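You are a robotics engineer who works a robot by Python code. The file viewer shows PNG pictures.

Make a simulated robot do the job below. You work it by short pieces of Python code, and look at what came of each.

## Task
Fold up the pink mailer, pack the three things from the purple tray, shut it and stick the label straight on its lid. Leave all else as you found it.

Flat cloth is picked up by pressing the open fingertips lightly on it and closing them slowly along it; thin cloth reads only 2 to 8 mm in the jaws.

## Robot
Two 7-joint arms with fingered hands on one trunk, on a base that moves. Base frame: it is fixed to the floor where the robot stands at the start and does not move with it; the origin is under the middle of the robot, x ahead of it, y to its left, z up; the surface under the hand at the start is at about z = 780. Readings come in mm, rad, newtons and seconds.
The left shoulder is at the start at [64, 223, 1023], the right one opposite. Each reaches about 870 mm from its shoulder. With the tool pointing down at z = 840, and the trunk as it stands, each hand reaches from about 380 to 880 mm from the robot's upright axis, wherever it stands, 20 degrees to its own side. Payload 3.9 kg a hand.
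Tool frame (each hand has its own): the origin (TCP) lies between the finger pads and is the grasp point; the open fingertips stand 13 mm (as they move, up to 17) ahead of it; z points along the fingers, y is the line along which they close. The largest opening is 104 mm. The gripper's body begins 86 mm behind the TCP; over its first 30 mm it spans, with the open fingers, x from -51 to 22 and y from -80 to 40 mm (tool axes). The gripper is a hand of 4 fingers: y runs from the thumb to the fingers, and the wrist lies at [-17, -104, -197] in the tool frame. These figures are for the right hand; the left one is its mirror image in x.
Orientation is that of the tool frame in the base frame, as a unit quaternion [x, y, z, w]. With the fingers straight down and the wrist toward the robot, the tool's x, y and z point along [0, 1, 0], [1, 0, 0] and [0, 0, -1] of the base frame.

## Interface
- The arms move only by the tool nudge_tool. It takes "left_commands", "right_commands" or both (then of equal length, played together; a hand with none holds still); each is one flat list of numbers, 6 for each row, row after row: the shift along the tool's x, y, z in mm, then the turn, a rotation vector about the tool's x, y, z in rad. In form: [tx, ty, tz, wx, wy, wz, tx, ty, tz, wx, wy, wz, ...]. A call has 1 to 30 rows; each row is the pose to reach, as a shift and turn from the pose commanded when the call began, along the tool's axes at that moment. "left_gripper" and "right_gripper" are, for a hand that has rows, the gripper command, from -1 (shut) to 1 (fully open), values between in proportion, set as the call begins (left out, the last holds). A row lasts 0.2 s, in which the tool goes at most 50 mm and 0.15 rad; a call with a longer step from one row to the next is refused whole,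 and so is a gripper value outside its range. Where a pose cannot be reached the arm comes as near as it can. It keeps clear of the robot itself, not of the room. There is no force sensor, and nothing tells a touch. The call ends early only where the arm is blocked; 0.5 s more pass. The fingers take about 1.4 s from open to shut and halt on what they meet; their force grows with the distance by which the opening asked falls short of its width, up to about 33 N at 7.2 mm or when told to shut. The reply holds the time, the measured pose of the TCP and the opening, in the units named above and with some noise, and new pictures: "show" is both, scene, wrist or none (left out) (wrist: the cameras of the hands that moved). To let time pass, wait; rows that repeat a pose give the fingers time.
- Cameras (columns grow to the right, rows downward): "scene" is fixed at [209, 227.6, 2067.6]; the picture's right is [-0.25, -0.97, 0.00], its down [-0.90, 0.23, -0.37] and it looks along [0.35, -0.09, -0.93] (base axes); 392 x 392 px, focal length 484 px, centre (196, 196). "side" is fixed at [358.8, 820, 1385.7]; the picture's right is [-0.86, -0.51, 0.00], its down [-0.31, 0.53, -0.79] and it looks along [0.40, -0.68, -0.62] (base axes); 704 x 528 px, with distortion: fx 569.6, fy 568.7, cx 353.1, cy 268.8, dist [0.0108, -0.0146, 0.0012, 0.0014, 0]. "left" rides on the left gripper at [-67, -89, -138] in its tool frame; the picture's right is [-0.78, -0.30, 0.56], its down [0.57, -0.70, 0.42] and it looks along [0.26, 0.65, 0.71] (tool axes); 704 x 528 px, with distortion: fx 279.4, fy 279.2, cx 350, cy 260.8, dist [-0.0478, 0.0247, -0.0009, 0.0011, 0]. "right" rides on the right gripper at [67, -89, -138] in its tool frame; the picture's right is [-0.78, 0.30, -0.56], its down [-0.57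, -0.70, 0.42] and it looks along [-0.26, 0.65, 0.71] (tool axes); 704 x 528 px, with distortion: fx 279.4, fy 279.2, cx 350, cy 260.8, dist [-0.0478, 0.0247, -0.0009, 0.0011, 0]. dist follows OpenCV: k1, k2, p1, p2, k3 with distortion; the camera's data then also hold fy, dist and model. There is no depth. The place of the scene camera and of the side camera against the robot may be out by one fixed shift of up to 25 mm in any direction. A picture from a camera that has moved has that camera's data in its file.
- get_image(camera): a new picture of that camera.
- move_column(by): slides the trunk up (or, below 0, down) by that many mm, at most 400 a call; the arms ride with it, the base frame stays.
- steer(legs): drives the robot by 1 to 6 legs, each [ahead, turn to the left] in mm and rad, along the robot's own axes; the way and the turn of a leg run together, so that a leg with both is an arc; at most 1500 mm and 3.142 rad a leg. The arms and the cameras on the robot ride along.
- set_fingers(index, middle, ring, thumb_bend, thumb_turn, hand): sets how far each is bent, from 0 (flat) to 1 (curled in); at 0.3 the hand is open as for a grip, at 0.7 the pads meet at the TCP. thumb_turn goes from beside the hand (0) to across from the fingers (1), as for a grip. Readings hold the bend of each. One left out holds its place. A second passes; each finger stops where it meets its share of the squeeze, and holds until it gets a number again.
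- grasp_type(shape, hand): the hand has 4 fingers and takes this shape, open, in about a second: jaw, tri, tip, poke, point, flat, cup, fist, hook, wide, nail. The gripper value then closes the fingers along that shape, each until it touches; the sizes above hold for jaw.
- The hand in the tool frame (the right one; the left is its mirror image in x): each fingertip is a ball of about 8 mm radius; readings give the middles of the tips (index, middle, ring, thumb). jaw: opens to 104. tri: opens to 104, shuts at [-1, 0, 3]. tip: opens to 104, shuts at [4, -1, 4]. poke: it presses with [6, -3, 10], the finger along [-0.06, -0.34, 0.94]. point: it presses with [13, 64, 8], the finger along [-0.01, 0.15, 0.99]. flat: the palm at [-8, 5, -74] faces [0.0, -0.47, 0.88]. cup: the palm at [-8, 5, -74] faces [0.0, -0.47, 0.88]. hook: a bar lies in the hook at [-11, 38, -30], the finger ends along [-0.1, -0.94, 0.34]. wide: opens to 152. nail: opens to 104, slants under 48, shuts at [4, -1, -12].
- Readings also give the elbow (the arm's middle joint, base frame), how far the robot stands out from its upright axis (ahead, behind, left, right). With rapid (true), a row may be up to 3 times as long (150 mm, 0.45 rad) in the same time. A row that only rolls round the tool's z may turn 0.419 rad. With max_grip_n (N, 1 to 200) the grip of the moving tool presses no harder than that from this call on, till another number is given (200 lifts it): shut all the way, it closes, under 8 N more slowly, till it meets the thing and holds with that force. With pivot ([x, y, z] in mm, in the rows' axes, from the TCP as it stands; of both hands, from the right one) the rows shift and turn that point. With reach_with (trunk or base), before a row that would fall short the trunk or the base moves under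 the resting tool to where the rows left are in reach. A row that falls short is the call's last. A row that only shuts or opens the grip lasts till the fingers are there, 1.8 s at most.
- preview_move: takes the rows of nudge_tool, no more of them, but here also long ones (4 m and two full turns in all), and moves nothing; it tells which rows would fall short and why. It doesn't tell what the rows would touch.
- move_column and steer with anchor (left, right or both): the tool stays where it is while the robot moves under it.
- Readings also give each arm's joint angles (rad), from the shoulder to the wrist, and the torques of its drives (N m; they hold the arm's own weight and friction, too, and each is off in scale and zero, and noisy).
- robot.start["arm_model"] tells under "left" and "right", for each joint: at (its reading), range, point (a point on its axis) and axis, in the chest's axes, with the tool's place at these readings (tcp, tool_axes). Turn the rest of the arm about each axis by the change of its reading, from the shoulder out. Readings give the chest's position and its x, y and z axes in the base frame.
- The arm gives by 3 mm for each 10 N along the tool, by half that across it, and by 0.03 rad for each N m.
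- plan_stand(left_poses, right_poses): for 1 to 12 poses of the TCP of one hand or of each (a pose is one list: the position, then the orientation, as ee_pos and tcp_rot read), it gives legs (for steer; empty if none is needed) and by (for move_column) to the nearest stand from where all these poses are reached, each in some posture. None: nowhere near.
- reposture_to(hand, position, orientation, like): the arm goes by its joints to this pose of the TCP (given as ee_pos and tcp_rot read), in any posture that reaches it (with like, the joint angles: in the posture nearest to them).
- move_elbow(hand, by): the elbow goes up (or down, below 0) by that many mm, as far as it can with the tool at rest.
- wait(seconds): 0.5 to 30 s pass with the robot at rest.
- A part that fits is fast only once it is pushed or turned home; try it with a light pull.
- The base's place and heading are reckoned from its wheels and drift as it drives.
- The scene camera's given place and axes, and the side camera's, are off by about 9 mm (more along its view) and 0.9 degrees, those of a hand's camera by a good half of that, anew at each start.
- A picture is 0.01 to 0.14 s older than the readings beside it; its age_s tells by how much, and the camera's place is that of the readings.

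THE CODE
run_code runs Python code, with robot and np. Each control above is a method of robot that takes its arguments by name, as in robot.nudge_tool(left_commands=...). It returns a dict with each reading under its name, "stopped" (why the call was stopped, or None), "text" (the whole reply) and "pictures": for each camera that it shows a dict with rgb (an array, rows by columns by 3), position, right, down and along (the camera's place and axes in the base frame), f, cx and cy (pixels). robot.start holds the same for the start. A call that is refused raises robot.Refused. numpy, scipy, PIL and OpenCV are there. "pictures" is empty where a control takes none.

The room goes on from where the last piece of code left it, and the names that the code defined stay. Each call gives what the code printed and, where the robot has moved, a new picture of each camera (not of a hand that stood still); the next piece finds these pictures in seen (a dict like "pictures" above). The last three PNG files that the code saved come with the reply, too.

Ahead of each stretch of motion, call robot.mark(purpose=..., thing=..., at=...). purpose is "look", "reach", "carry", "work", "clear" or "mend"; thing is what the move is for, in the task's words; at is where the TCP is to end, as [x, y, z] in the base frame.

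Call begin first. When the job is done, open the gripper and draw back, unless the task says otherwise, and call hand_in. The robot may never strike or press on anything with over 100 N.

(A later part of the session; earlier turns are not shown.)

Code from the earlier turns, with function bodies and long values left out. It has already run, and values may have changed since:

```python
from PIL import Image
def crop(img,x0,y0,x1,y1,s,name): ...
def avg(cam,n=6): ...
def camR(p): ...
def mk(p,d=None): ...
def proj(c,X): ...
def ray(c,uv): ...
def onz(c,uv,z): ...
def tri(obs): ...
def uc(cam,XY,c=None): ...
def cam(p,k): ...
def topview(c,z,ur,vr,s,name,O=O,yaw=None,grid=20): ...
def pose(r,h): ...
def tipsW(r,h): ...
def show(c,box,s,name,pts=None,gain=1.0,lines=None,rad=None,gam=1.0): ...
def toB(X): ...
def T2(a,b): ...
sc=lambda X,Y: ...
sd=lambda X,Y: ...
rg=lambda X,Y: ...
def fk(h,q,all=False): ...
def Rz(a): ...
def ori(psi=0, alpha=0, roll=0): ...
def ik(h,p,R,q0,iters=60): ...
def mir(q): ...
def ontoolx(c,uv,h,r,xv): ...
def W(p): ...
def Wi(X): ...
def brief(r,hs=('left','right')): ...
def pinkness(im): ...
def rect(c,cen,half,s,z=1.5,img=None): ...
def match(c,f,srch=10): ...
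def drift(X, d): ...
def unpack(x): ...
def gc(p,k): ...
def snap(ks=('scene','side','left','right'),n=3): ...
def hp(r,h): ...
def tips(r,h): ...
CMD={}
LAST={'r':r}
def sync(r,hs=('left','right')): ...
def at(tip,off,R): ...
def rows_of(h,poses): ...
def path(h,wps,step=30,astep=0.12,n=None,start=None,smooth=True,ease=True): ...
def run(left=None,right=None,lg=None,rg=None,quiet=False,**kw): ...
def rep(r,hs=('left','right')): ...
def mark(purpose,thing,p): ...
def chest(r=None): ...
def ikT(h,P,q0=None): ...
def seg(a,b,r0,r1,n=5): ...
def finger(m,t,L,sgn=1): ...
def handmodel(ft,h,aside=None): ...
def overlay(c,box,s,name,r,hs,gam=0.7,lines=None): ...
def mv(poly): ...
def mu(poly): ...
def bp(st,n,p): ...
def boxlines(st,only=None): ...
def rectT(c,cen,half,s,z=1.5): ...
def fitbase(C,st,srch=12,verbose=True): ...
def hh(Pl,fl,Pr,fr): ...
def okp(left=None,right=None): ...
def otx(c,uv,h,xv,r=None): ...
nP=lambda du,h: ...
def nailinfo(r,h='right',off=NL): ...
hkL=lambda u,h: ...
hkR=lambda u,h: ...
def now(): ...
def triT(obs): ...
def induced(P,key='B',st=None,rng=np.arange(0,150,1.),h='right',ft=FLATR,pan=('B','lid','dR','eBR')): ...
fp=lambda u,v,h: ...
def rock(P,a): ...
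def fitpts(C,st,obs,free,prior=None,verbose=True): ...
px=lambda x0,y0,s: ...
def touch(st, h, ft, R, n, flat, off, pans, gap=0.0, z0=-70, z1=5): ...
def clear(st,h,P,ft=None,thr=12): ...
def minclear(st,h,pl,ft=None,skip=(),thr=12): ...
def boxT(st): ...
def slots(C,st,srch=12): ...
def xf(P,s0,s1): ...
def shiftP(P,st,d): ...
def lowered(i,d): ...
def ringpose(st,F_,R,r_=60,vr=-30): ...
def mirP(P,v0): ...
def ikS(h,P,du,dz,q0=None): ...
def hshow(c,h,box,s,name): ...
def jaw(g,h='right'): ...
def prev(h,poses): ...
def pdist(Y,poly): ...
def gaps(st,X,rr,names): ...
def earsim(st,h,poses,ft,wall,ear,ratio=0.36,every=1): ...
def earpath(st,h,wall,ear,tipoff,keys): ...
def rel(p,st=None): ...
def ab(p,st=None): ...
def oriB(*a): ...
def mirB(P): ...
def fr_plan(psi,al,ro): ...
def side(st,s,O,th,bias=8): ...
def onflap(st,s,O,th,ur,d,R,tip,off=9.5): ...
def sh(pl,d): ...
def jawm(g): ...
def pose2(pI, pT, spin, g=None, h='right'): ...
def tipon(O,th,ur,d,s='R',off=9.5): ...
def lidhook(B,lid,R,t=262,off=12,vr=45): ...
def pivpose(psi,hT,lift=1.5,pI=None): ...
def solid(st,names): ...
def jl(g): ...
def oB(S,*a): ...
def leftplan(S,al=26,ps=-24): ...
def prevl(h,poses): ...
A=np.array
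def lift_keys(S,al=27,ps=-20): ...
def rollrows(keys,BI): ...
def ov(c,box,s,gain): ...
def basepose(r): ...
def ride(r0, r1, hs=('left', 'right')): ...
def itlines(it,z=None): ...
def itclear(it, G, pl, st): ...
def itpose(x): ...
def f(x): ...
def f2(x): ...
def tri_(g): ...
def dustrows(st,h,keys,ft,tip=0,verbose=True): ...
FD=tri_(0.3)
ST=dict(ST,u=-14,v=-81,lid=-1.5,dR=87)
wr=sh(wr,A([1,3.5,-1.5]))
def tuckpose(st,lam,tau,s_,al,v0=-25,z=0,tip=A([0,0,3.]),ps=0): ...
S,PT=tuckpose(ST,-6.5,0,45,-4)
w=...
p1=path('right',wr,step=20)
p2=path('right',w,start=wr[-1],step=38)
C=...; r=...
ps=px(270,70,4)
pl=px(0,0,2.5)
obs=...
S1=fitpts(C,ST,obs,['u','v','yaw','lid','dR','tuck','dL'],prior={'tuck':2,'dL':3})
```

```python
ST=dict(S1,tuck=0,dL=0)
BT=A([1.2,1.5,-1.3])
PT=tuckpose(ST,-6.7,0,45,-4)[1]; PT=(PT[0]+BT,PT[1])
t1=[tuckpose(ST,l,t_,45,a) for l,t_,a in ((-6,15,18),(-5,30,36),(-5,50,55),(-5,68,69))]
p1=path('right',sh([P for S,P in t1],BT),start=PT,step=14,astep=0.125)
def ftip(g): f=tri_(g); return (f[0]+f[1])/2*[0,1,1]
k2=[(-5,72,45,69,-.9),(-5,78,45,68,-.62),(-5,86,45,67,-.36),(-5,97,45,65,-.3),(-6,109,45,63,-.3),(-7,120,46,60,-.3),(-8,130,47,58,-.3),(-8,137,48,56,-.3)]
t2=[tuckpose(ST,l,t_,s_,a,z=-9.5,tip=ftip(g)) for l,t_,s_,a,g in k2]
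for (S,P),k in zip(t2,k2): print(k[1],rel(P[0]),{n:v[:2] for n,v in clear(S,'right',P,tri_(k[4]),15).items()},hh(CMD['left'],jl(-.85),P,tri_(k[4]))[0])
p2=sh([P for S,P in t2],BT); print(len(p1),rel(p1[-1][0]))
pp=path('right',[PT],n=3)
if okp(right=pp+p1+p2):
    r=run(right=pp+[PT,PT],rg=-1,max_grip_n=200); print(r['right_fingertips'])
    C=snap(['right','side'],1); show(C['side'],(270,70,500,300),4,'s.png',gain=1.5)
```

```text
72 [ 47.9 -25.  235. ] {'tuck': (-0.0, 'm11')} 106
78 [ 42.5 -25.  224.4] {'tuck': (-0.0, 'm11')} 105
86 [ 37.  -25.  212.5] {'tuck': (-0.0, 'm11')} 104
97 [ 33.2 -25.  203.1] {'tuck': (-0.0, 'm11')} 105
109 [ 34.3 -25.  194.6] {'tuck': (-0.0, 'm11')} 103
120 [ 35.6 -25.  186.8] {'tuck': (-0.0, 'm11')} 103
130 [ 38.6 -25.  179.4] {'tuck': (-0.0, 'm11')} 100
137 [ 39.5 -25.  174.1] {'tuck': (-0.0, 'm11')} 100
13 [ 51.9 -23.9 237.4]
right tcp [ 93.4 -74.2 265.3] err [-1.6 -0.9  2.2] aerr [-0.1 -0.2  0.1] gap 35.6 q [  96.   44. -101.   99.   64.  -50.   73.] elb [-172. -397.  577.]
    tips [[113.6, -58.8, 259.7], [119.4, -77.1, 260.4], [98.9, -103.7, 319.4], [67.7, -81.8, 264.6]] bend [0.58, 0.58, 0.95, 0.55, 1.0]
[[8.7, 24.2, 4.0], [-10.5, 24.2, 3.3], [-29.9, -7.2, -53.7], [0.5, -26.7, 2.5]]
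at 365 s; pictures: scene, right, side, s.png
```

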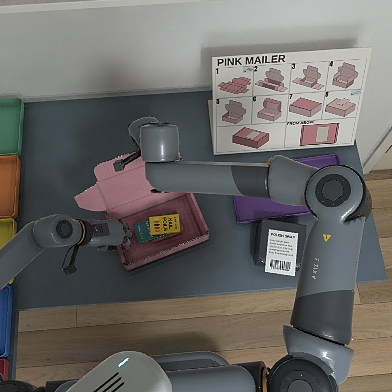

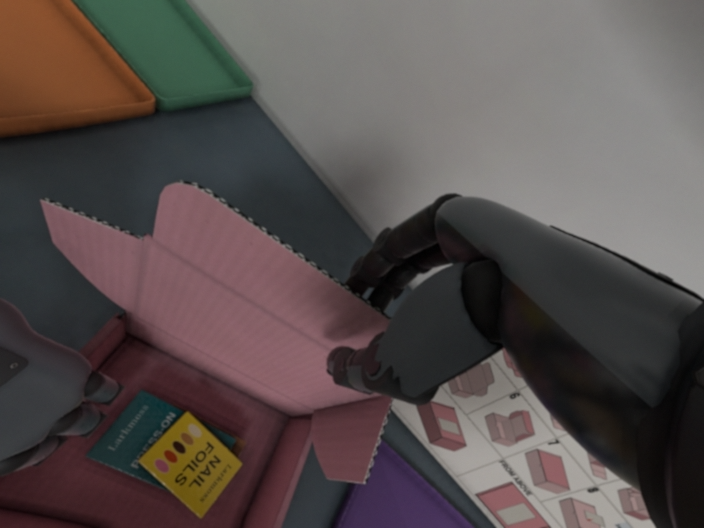

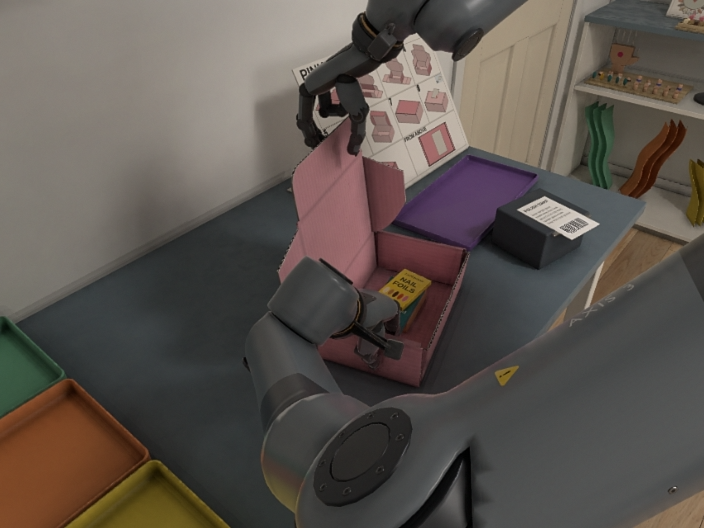

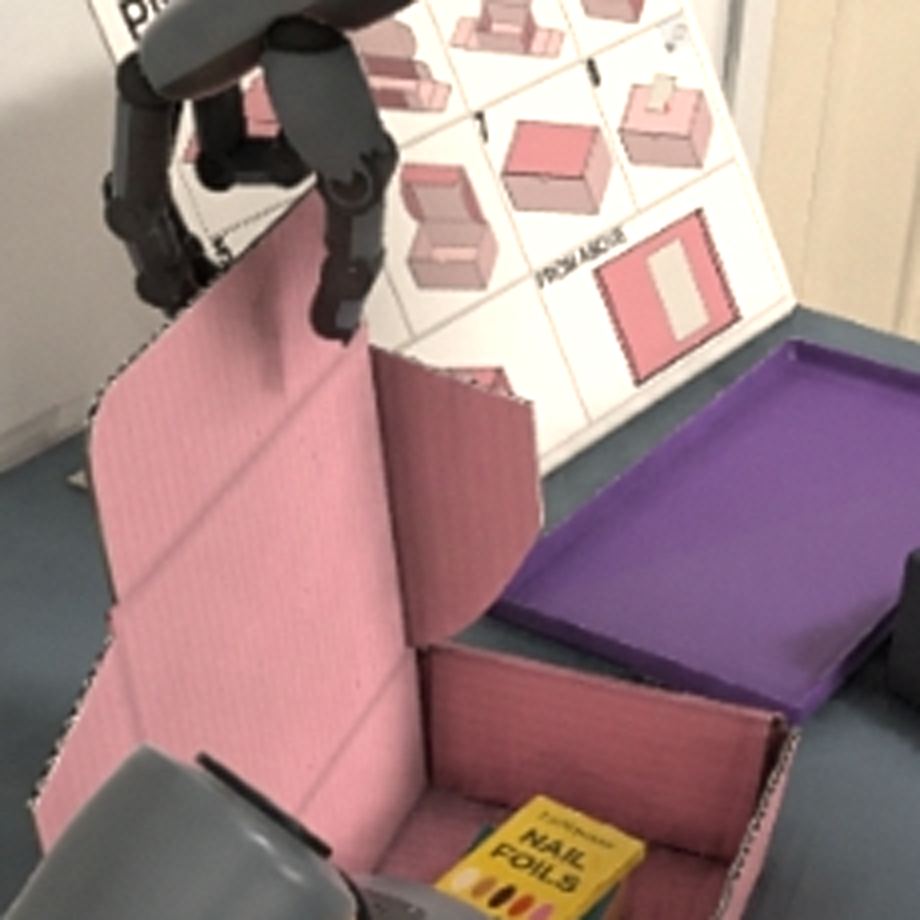

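```python
r=run(right=[PT],rg=-1); print(r['right_fingertips'])
if r['right_finger_gap']<8:
    mark('work','pink mailer: crease the tuck flap',p1[-1][0])
    r=run(right=p1); print(r['right_fingertips'])
C=snap(['right','side'],1); S1=t1[-1][0]
a=show(C['right'],(0,0,704,528),1,None,lines=boxlines(S1),gain=1.3); b=show(C['side'],(0,0,704,528),1,None,lines=boxlines(S1),gain=1.3)
Image.fromarray(np.hstack([a,b])).save('w.png')
```

```text
right tcp [ 93.4 -74.  264.9] err [-1.7 -0.7  1.8] aerr [-0.  -0.4  0.1] gap 0.0 q [  96.   44. -101.   99.   64.  -50.   73.] elb [-170. -400.  575.]
    tips [[94.7, -66.1, 260.3], [101.2, -82.9, 262.8], [99.4, -103.2, 328.3], [85.0, -76.5, 263.9]] bend [0.7, 0.71, 1.0, 0.68, 1.0]
[[7.2, 3.9, 4.3], [-10.8, 4.9, 1.8], [-29.8, -7.0, -63.0], [0.2, -8.7, 1.6]]
right tcp [ 40.5 -91.6 244. ] err [-4.3 -2.7  6.6] aerr [ 0.2 -0.9  0.6] gap 0.0 q [  60.   44. -106.   96.  -61.  -80.  138.] elb [-212. -451.  406.]
    tips [[43.3, -83.8, 247.7], [48.2, -101.3, 248.7], [-8.7, -140.0, 262.5], [38.6, -92.5, 237.6]] bend [0.7, 0.71, 1.0, 0.69, 1.0]
[[6.6, 5.2, 3.5], [-11.6, 5.9, 2.5], [-30.9, -3.8, -64.2], [-0.2, -6.7, 0.3]]
at 370 s; pictures: scene, right, side, w.png
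```

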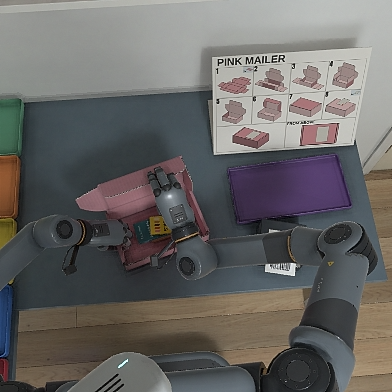

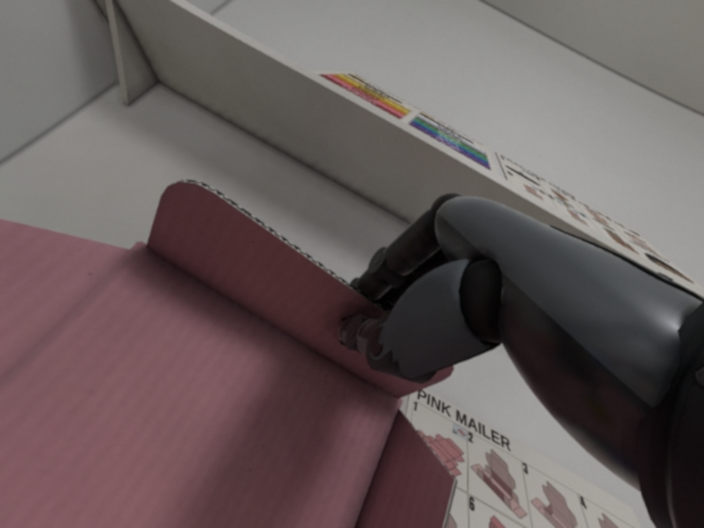

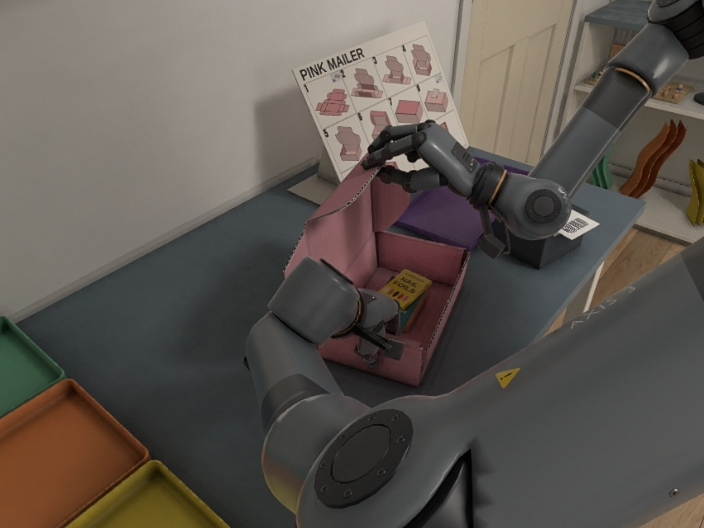

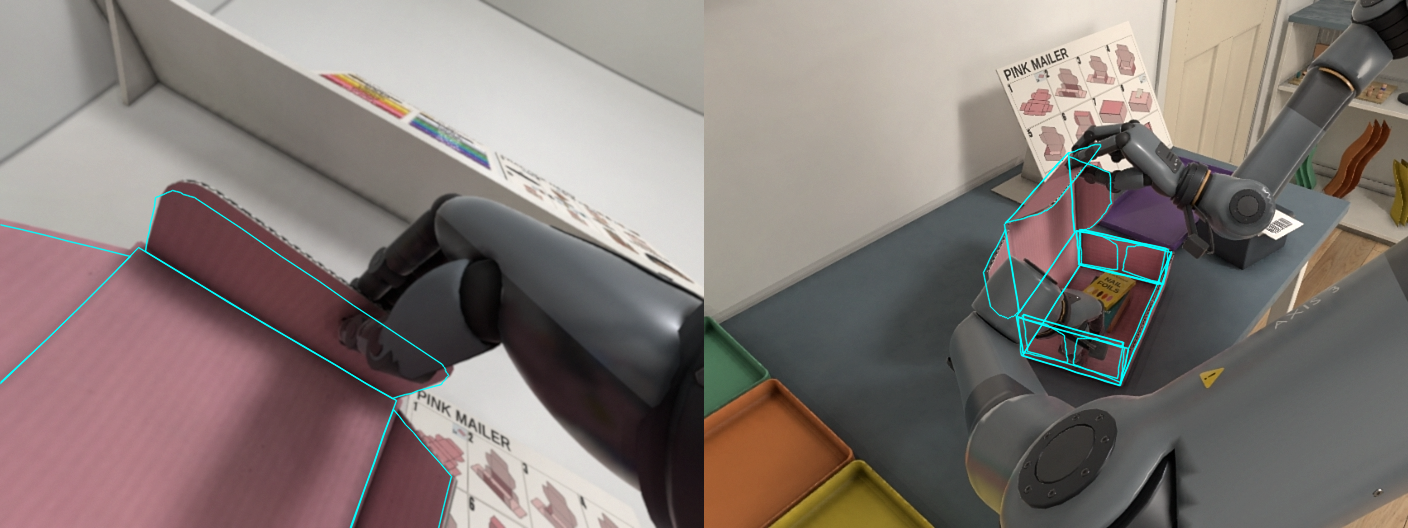

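```python
p2=[(P[0]+BT+(A([3.5,2.5,-5])-BT)*min(1,(i+1)/4),P[1]) for i,(S,P) in enumerate(t2)]
if okp(right=p2):
    r=run(right=p2,rg=-0.3); print(r['right_fingertips'],rel(tips(r,'right')))
    C=snap(['right','side','left'],2); S1=t2[-1][0]
    a=show(C['right'],(0,0,704,528),1,None,lines=boxlines(S1),gain=1.3); b=show(C['side'],(0,0,704,528),1,None,lines=boxlines(S1),gain=1.3)
    Image.fromarray(np.hstack([a,b])).save('w.png'); show(C['side'],(270,100,500,330),4,'s.png',gain=1.5)
```

```text
right tcp [ 33.  -94.8 176.5] err [-3.8 -3.7  7.4] aerr [ 0.4 -1.   0.5] gap 38.5 q [  57.   44. -107.   95.  -54.  -73.  137.] elb [-220. -453.  396.]
    tips [[47.2, -80.9, 196.2], [53.6, -99.1, 198.1], [-5.1, -138.1, 200.1], [21.8, -98.7, 152.9]] bend [0.56, 0.55, 0.95, 0.53, 1.0]
[[8.9, 26.2, 4.2], [-10.3, 28.1, 3.6], [-29.5, -7.1, -54.4], [-0.3, -26.3, 2.9]] [[ 56.5 -17.  196.2]
 [ 57.2 -36.2 198.1]
 [-10.4 -56.  200.1]
 [ 27.  -26.4 152.9]]
at 373 s; pictures: scene, right, side, w.png, s.png
```

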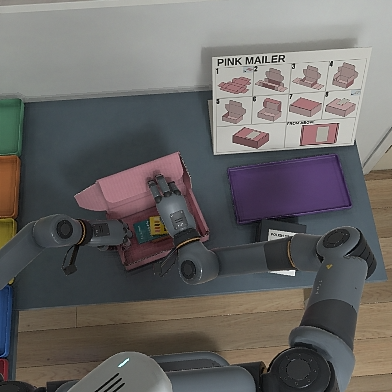

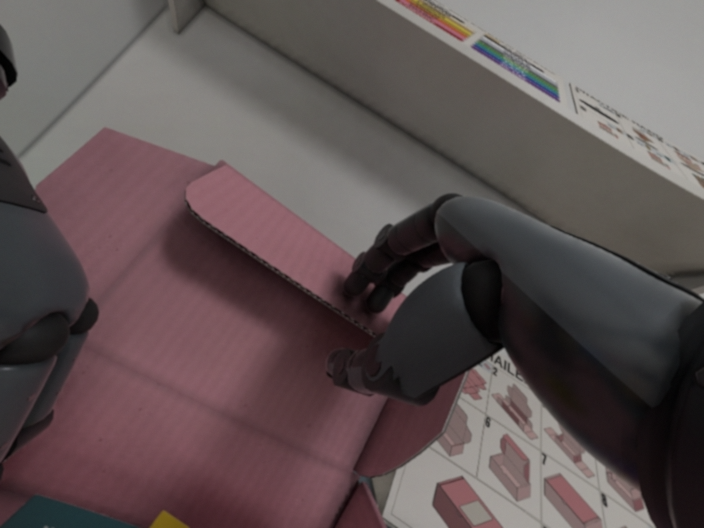

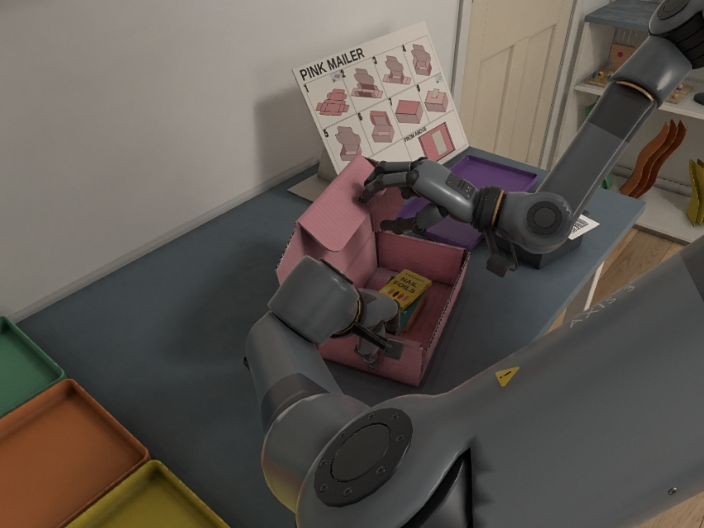

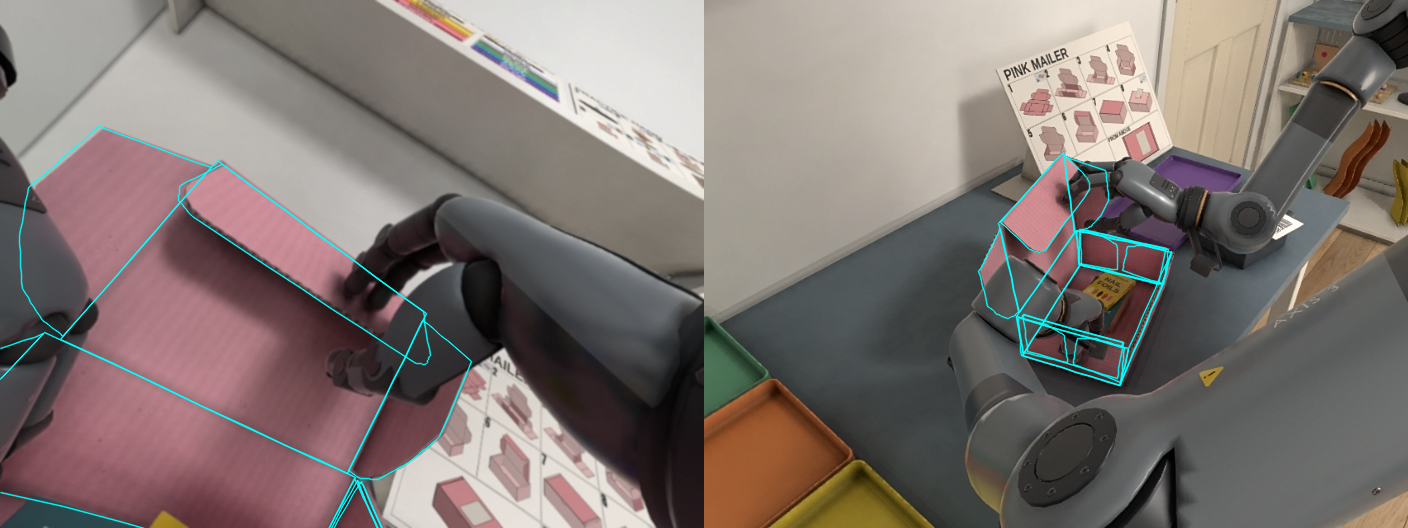

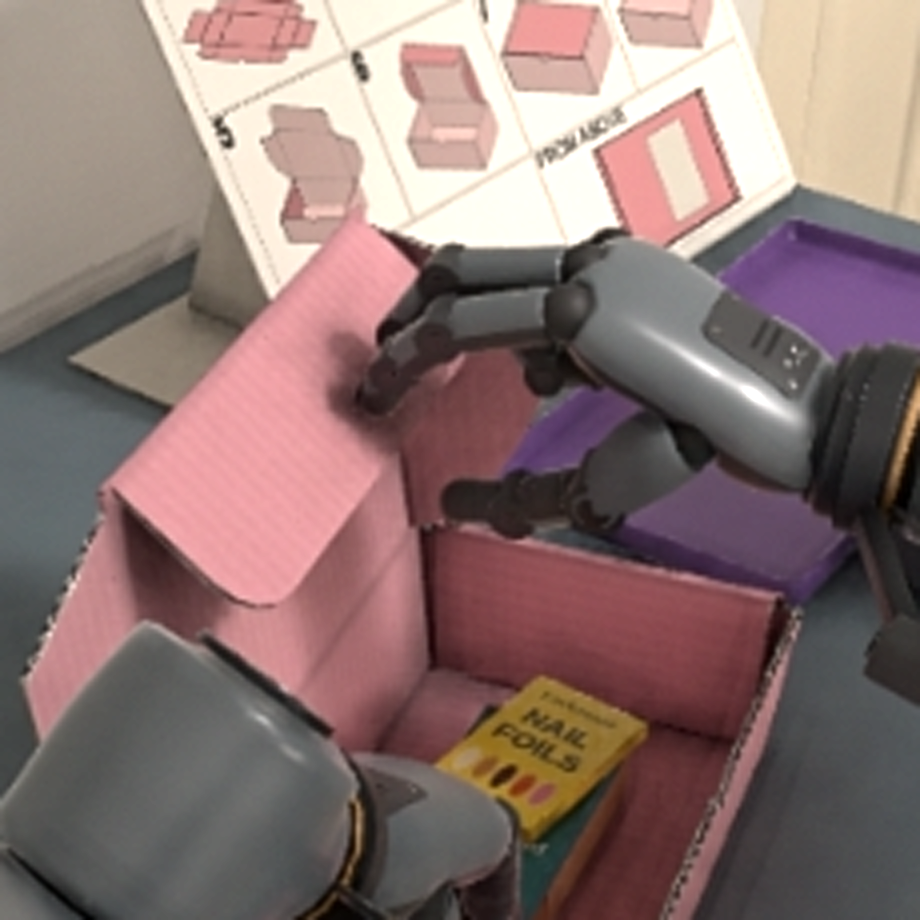

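```python
def lidpt(st,x,y,v0=-25):
    # x behind the lid's plane, y up along the lid from the tuck crease
    return bp(st,'lid',(292+y,v0,-x))
def thumbpose(st,lam,tau,s_,al,g,off=9.5,v0=-25):
    S=dict(st,lid=lam+90-st['B'],tuck=tau); return S,at(bp(S,'tuck',(292+s_,v0,-off)),jawm(g)[3]*[0,1,1],oriB(0,al,0))
ka=[(-8,120,49,58,-.3,9.5),(-7,98,51,57,-.3,9.5),(-7,76,56,54,-.3,11)]
wa=[tuckpose(ST,l,t_,s_,a,z=-o,tip=ftip(g))[1] for l,t_,s_,a,g,o in ka]
SR=dict(ST,lid=-7+90-ST['B'],tuck=72)
def byth(x,y,al,g): return at(lidpt(SR,x,y),jawm(g)[3]*[0,1,1],oriB(0,al,0))
wb=[byth(-96,18,40,.1),byth(-82,50,18,.6),byth(-50,46,-6,1)]
pa=path('right',sh(wa,A([3,2.5,-3])),step=18); pb=path('right',sh(wb,A([2,2,-2])),start=pa[-1],step=30,astep=0.125)
print(len(pa),len(pb))
for i,P in enumerate(pb):
    for g in (-.3,min(1,-.3+.28*(i+1))): print(i,round(g,2),{n:v[:2] for n,v in clear(SR,'right',(P[0]-A([2,2,-2]),P[1]),tri_(g),14).items()},end=' | ')
    print()
k3=[(-7,72,52,-10,.7),(-7,86,51,-17,.3),(-7,100,50,-21,0),(-7,120,49,-21,-.17),(-7,140,48,-16,-.38),(-7,160,47,-9,-.65),(-7,175,47,-5,-.88)]
for k in k3:
    S,P=thumbpose(ST,*k); print(k[1],rel(P[0]),{n:v[:2] for n,v in clear(S,'right',P,jawm(k[4]),14).items()})
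print(prevl('right',wa+wb+[thumbpose(ST,*k)[1] for k in k3]))
```

```text
4 11
0 -0.3 {'tuck': (11.2, 'm11')} | 0 -0.02 {} | 
1 -0.3 {} | 1 0.26 {} | 
2 -0.3 {} | 2 0.54 {} | 
3 -0.3 {} | 3 0.82 {} | 
4 -0.3 {} | 4 1 {} | 
5 -0.3 {} | 5 1 {} | 
6 -0.3 {} | 6 1 {} | 
7 -0.3 {} | 7 1 {} | 
8 -0.3 {} | 8 1 {} | 
9 -0.3 {} | 9 1 {} | 
10 -0.3 {} | 10 1 {} | 
72 [107.1 -25.  239.1] {'tuck': (-0.0, 't10')}
86 [ 90.9 -25.  224.7] {'tuck': (-0.0, 't10')}
100 [ 80.8 -25.  212.8] {'lid': (5.5, 'm11'), 'tuck': (0.0, 't10')}
120 [ 78.4 -25.  197.3] {'lid': (0.8, 'm11'), 'tuck': (0.0, 't10')}
140 [ 81.2 -25.  186.2] {'lid': (0.4, 'm11'), 'tuck': (0.0, 't10')}
160 [ 86.6 -25.  178.8] {'lid': (0.4, 'm11'), 'tuck': (0.0, 't10')}
175 [ 91.4 -25.  174.4] {'lid': (0.0, 'r11'), 'tuck': (0.0, 't10')}
ok
at 373 s; pictures: scene, side
```

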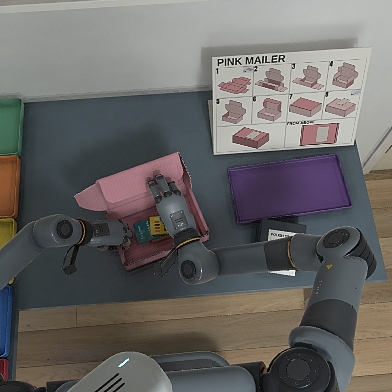

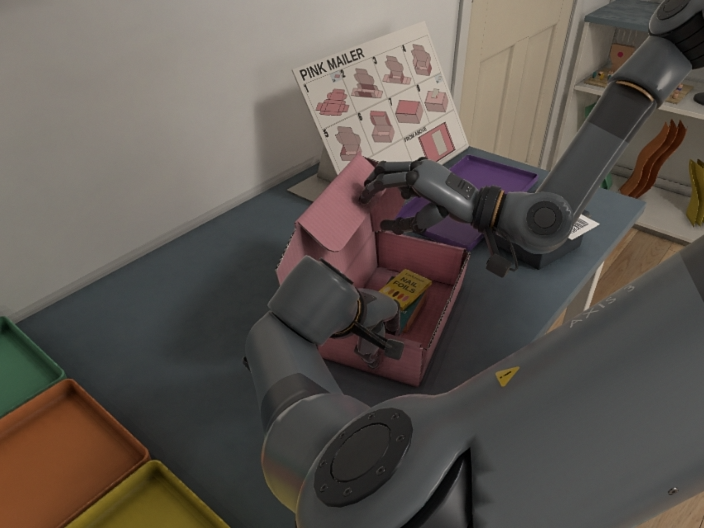

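```python
mark('reach','pink mailer: lid and tuck',pb[-1][0])
run(right=pa,quiet=True); r=run(right=pb,rg=1,quiet=True)
r=robot.grasp_type(shape='jaw',hand='right'); LAST['r']=r; rep(r,('right',)); print(r['right_fingertips'],rel(tips(r,'right')))
C=snap(['right','side','left'],2); S1=SR
a=show(C['right'],(0,0,704,528),1,None,lines=boxlines(S1),gain=1.3); b=show(C['side'],(0,0,704,528),1,None,lines=boxlines(S1),gain=1.3)
Image.fromarray(np.hstack([a,b])).save('w.png'); show(C['side'],(270,70,500,300),4,'s.png',gain=1.5)
```

```text
right tcp [105.4 -73.9 261.5] err [-1.2 -4.5  0.7] aerr [ 0.3 -0.1  0.4] gap 96.3 q [ 95.  42. -99.  95.  69. -50.  68.] elb [-168. -392.  568.]
    tips [[155.5, -45.4, 252.5], [165.0, -66.7, 251.8], [164.8, -91.0, 254.0], [48.6, -92.8, 266.7]] bend [0.31, 0.3, 0.35, 0.35, 0.98]
[[12.0, 57.0, 3.3], [-11.2, 59.6, 3.6], [-34.3, 51.9, 2.1], [-0.7, -60.1, 0.9]] [[170.5 -15.2 252.5]
 [173.2 -38.4 251.8]
 [165.9 -61.5 254. ]
 [ 54.4 -28.7 266.7]]
at 379 s; pictures: scene, right, side, w.png, s.png
```

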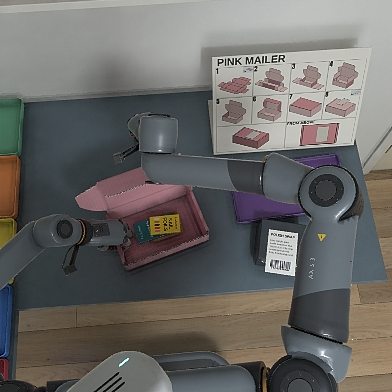

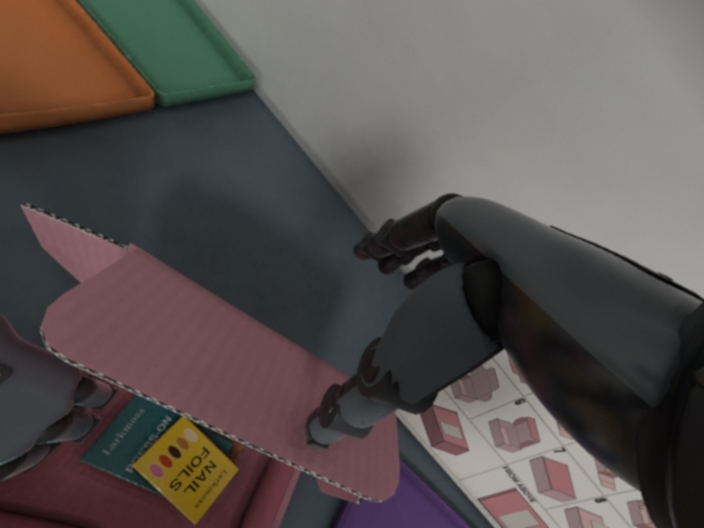

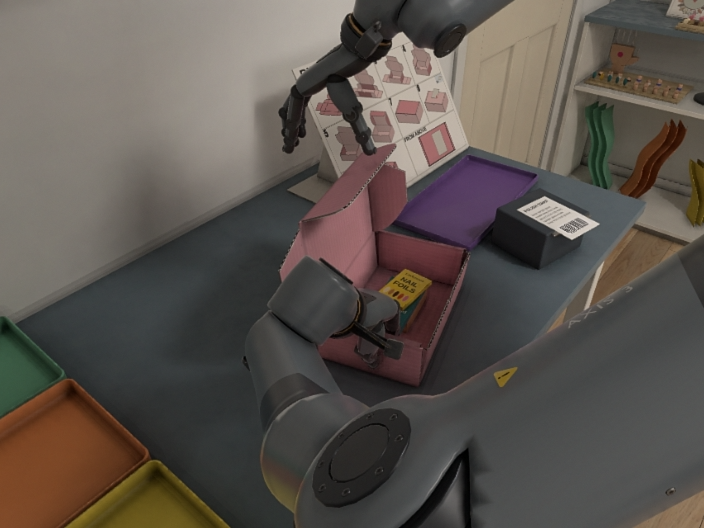

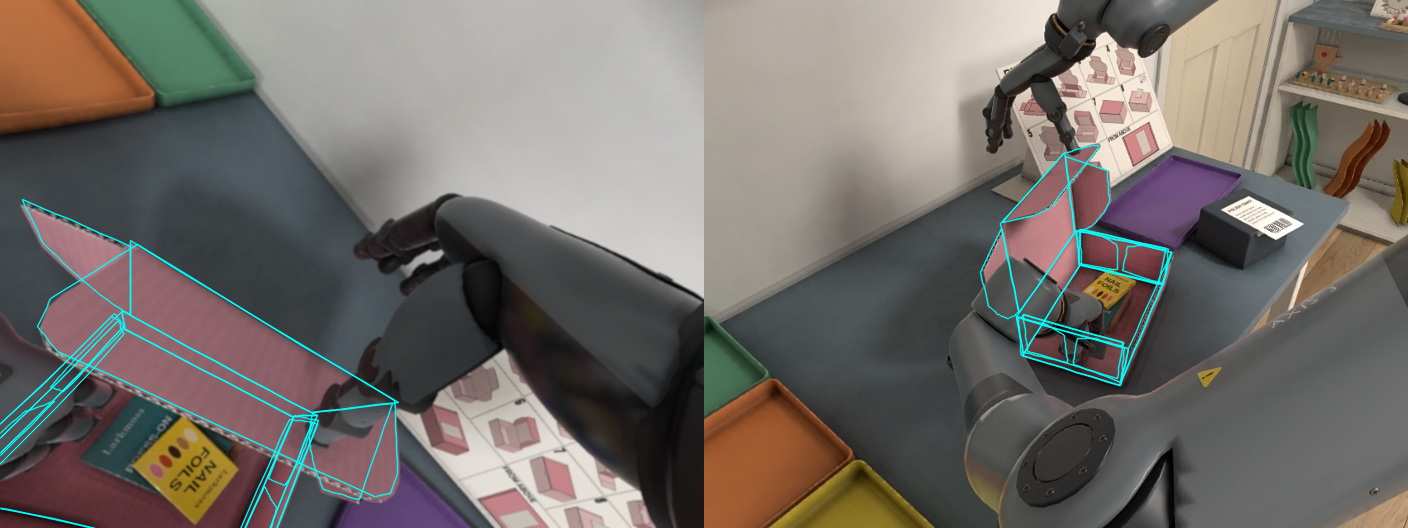

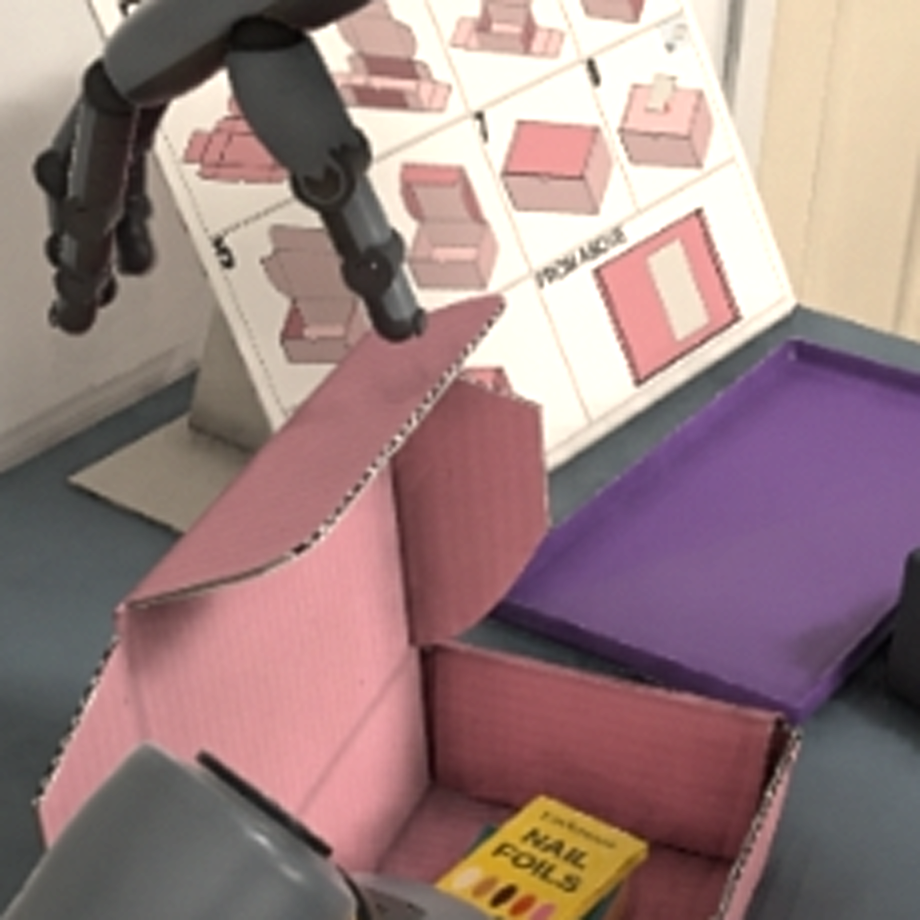

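```python
BT=A([1.2,3.5,-1.5])
S,Ph=thumbpose(ST,-6,72,50,-17,0,off=21)
p1=path('right',sh([Ph],BT),n=6,ease=False)
k3=[(-6,72,51,-18,0),(-6,86,51,-20,0),(-6,98,51,-21,0),(-6,109,51,-22,0)]
p2=sh([thumbpose(ST,*k)[1] for k in k3],BT)
mark('work','pink mailer: fold the tuck against the lid',p2[-1][0])
r=run(right=p1,rg=0,quiet=True); print(r['right_fingertips'],r['right_finger_gap'])
if r['right_finger_gap']>62: r=run(right=[p1[-1]],rg=0,quiet=True); print('again',r['right_finger_gap'])
r=run(right=p2); print(r['right_fingertips'],rel(tips(r,'right')))
C=snap(['right','side'],1); S1=thumbpose(ST,*k3[-1])[0]
a=show(C['right'],(0,0,704,528),1,None,lines=boxlines(S1),gain=1.3); b=show(C['side'],(0,0,704,528),1,None,lines=boxlines(S1),gain=1.3)
Image.fromarray(np.hstack([a,b])).save('w.png'); show(C['side'],(270,70,500,300),4,'s.png',gain=1.5)
```

```text
[[9.6, 33.1, 3.6], [-10.8, 34.2, 4.3], [-32.5, 34.0, 0.2], [-0.7, -33.2, 2.9]] 51.1
right tcp [ 67.2 -81.7 204.5] err [-2.8 -2.6  2.6] aerr [ 0.2 -0.1  0.3] gap 52.6 q [ 91.  35. -98.  87.  85. -57.  56.] elb [-156. -367.  542.]
    tips [[92.6, -62.8, 188.0], [99.2, -82.9, 187.8], [107.0, -103.1, 191.6], [34.0, -91.8, 214.5]] bend [0.5, 0.5, 0.5, 0.5, 1.0]
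[[10.3, 33.9, 4.2], [-10.8, 34.2, 4.3], [-32.5, 34.0, 0.2], [0.5, -35.9, 3.6]] [[105.3 -13.2 188. ]
 [105.6 -34.3 187.8]
 [107.1 -56.  191.6]
 [ 40.7 -23.4 214.5]]
at 382 s; pictures: scene, right, side, w.png, s.png
```

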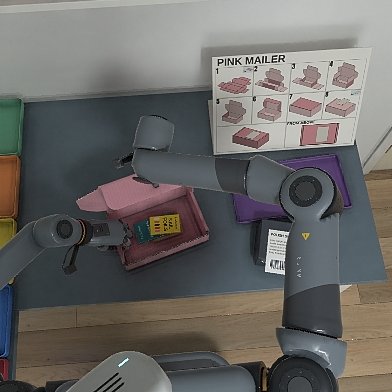

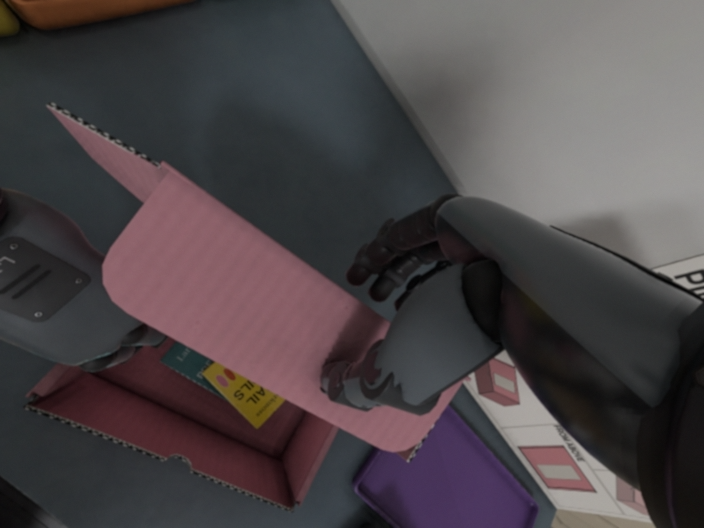

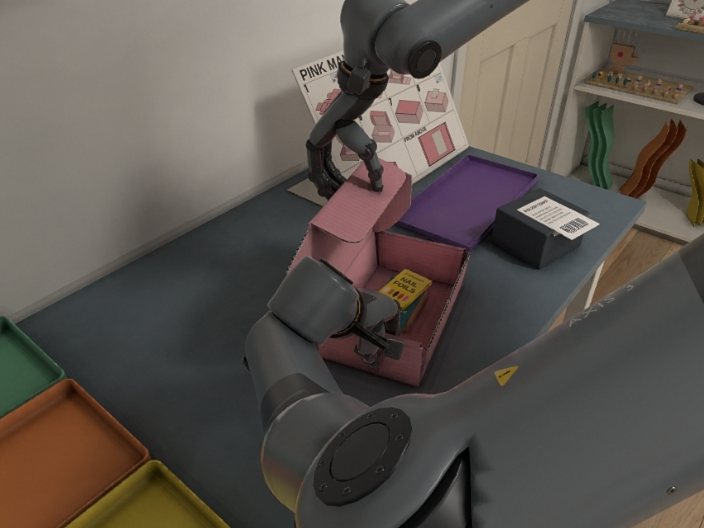

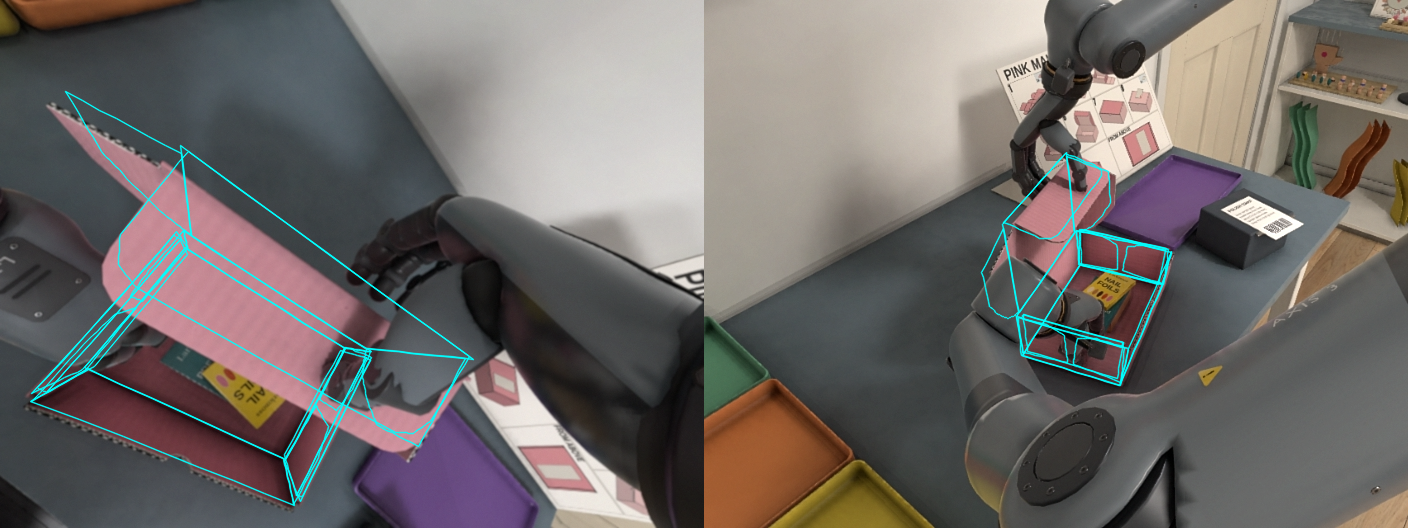

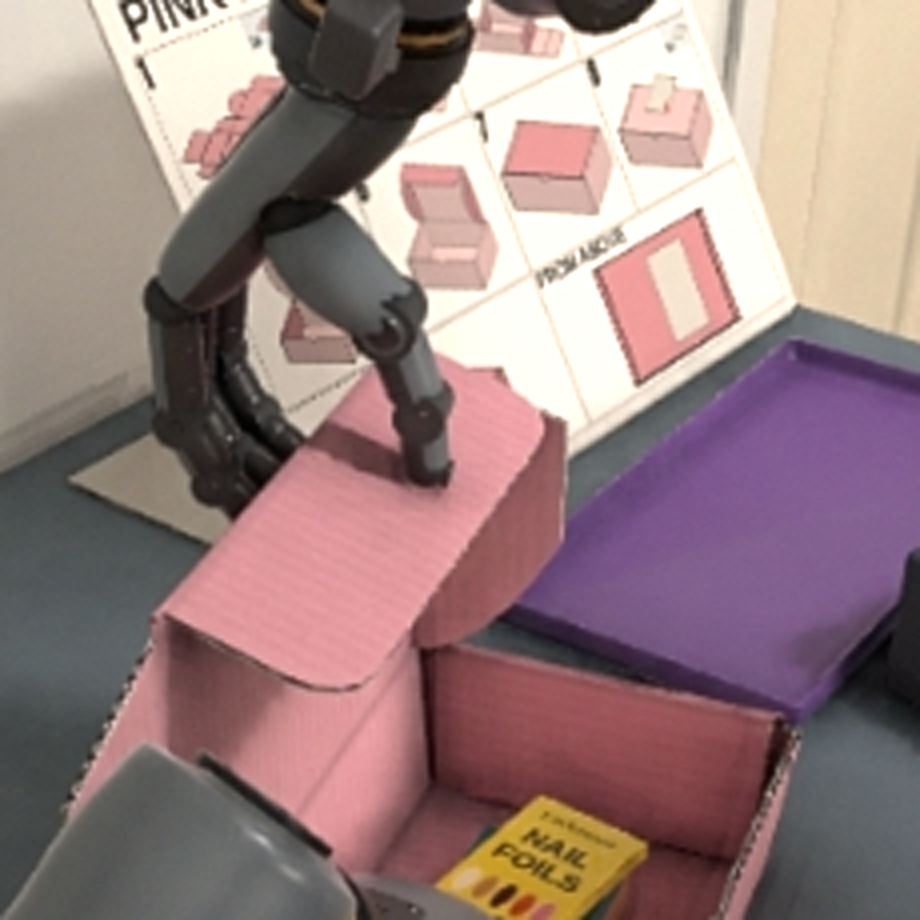

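```python
k4=[(-3,115,47,-20,-.12),(-4,130,47,-17,-.3),(-5,145,47,-13,-.47),(-6,160,46,-9,-.65),(-6.5,175,46,-5,-.88)]
w=sh([thumbpose(ST,*k)[1] for k in k4],A([2,3,-2]))
p3=path('right',w,n=10,ease=False)
if okp(right=p3):
    r=run(right=p3,rg=-1); print(r['right_fingertips'],rel(tips(r,'right')))
    C=snap(['right','side'],1); S1=thumbpose(ST,*k4[-1])[0]
    a=show(C['right'],(0,0,704,528),1,None,lines=boxlines(S1),gain=1.3); b=show(C['side'],(0,0,704,528),1,None,lines=boxlines(S1),gain=1.3)
    Image.fromarray(np.hstack([a,b])).save('w.png'); show(C['side'],(270,70,500,300),4,'s.png',gain=1.5)
```

```text
right tcp [ 82.  -77.5 174.8] err [-2.2 -2.1  1.4] aerr [0.1 0.1 0.7] gap 10.7 q [  87.   39. -104.   95.   54.  -45.   78.] elb [-163. -390.  525.]
    tips [[83.6, -69.1, 172.3], [90.4, -86.6, 171.5], [95.2, -105.2, 175.2], [55.9, -86.5, 173.9]] bend [0.71, 0.71, 0.71, 0.6, 1.0]
[[7.5, 4.3, 2.1], [-11.2, 5.5, 2.8], [-30.4, 3.9, -0.8], [-0.5, -27.4, 3.4]] [[ 94.8 -16.5 172.3]
 [ 96.2 -35.2 171.5]
 [ 95.1 -54.4 175.2]
 [ 63.2 -24.9 173.9]]
at 384 s; pictures: scene, right, side, w.png, s.png
```

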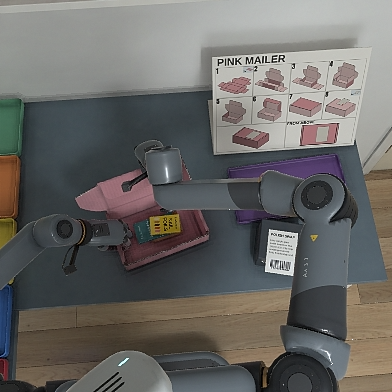

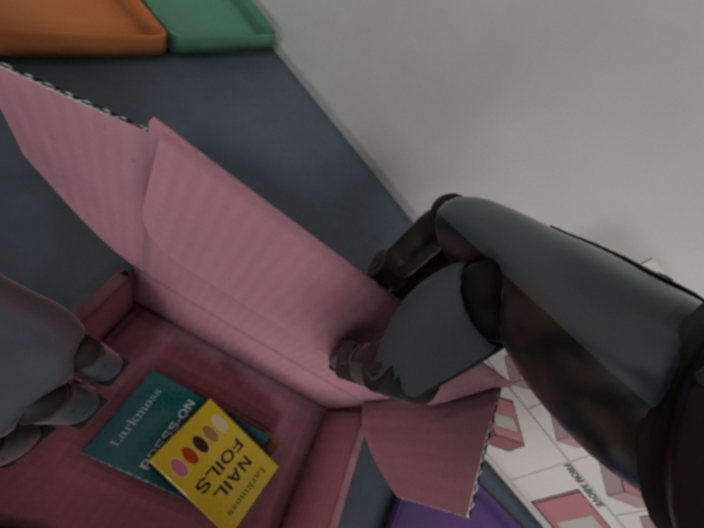

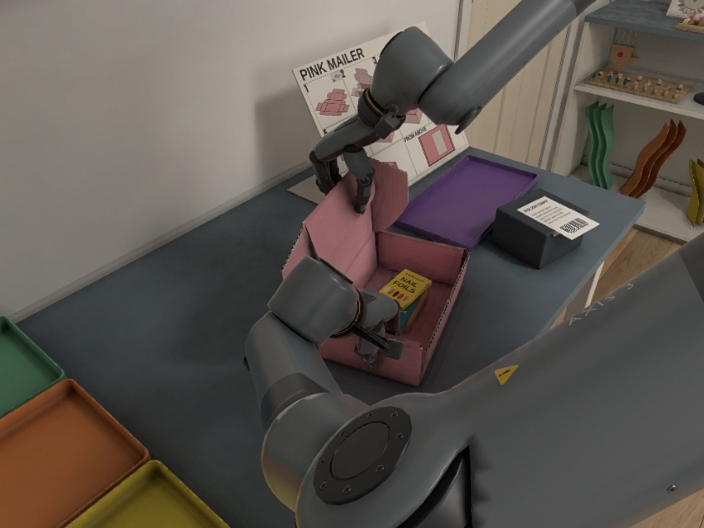

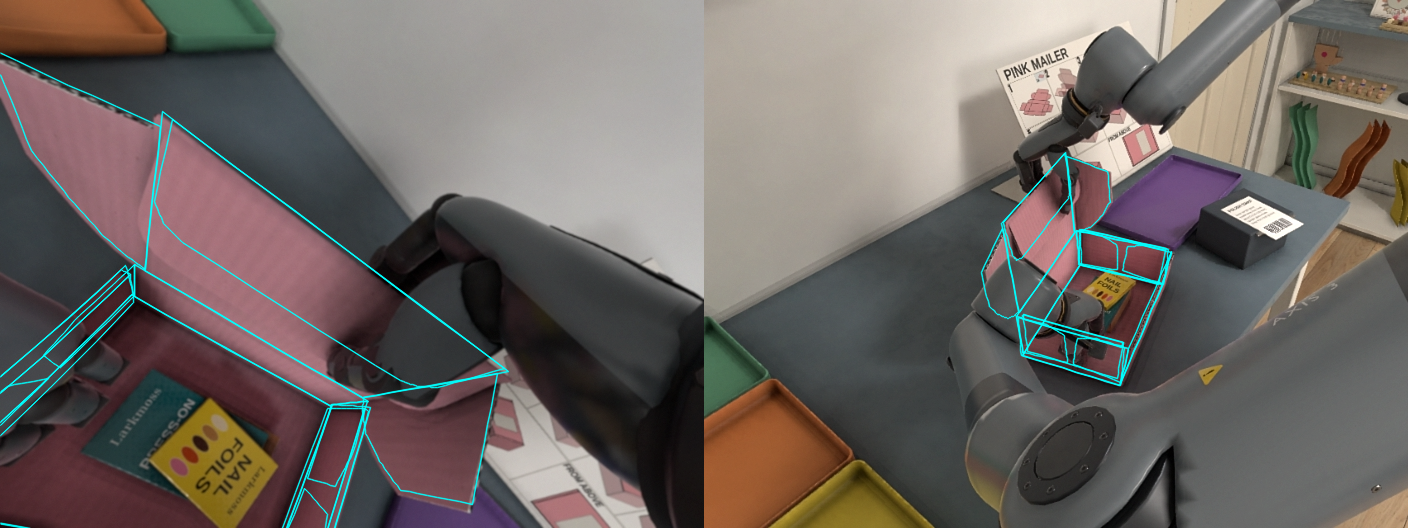

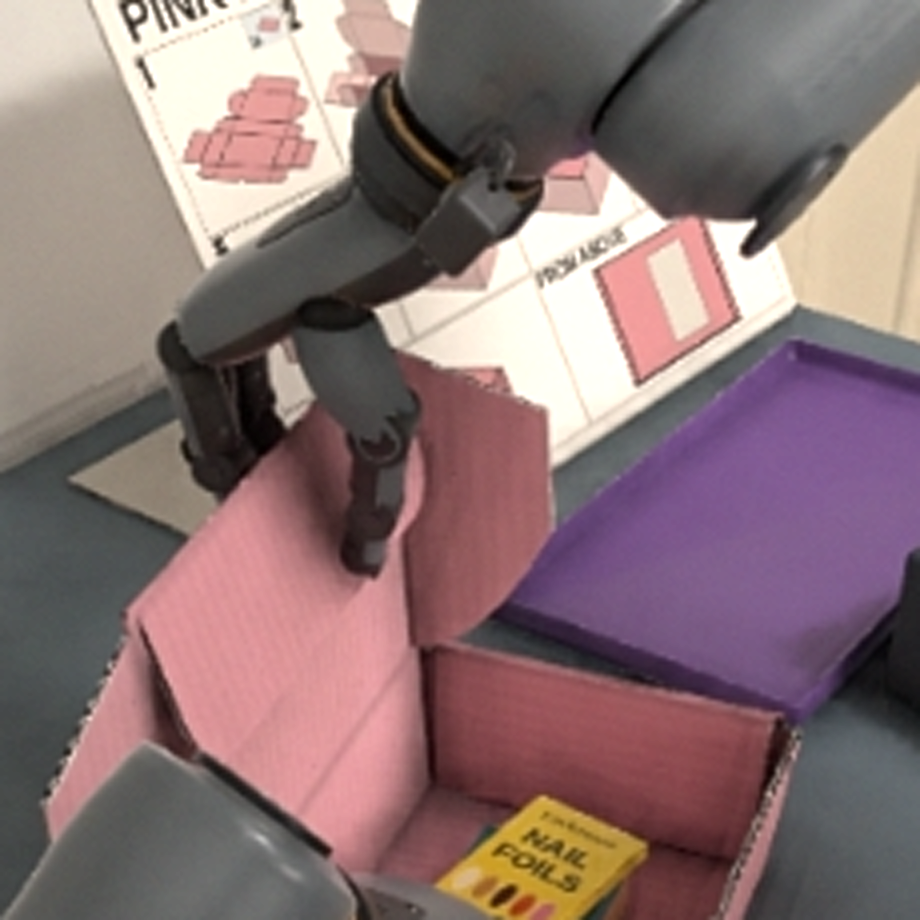

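```python
P0=CMD['right']; P1=(P0[0]+Rz(ST['yaw'])@[9,0,0],oriB(0,-7,0))
r=run(right=path('right',[P1],n=5),rg=-1); print(r['right_fingertips'],rel(tips(r,'right')),r['right_joint torques'])
C=snap(['right','side','left'],2); show(C['side'],(270,70,500,300),4,'s.png',gain=1.5)
```

```text
right tcp [ 91.  -74.9 172.9] err [-1.8 -2.2 -0.5] aerr [ 0.3 -0.4  0.2] gap 0.1 q [  87.   37. -104.   92.   58.  -45.   75.] elb [-159. -381.  525.]
    tips [[88.8, -68.6, 170.7], [93.5, -85.7, 168.1], [102.3, -103.0, 174.2], [71.1, -82.2, 172.7]] bend [0.71, 0.72, 0.72, 0.6, 1.0]
[[6.7, 0.0, 2.2], [-11.0, -0.3, 4.8], [-30.2, 2.2, -1.6], [-1.0, -21.0, 2.6]] [[ 99.9 -17.5 170.7]
 [ 99.4 -35.2 168.1]
 [102.6 -54.4 174.2]
 [ 79.  -25.3 172.7]] [20.52, 4.67, 14.66, -3.07, -1.49, 0.24, -0.09]
at 386 s; pictures: scene, right, side, s.png
```

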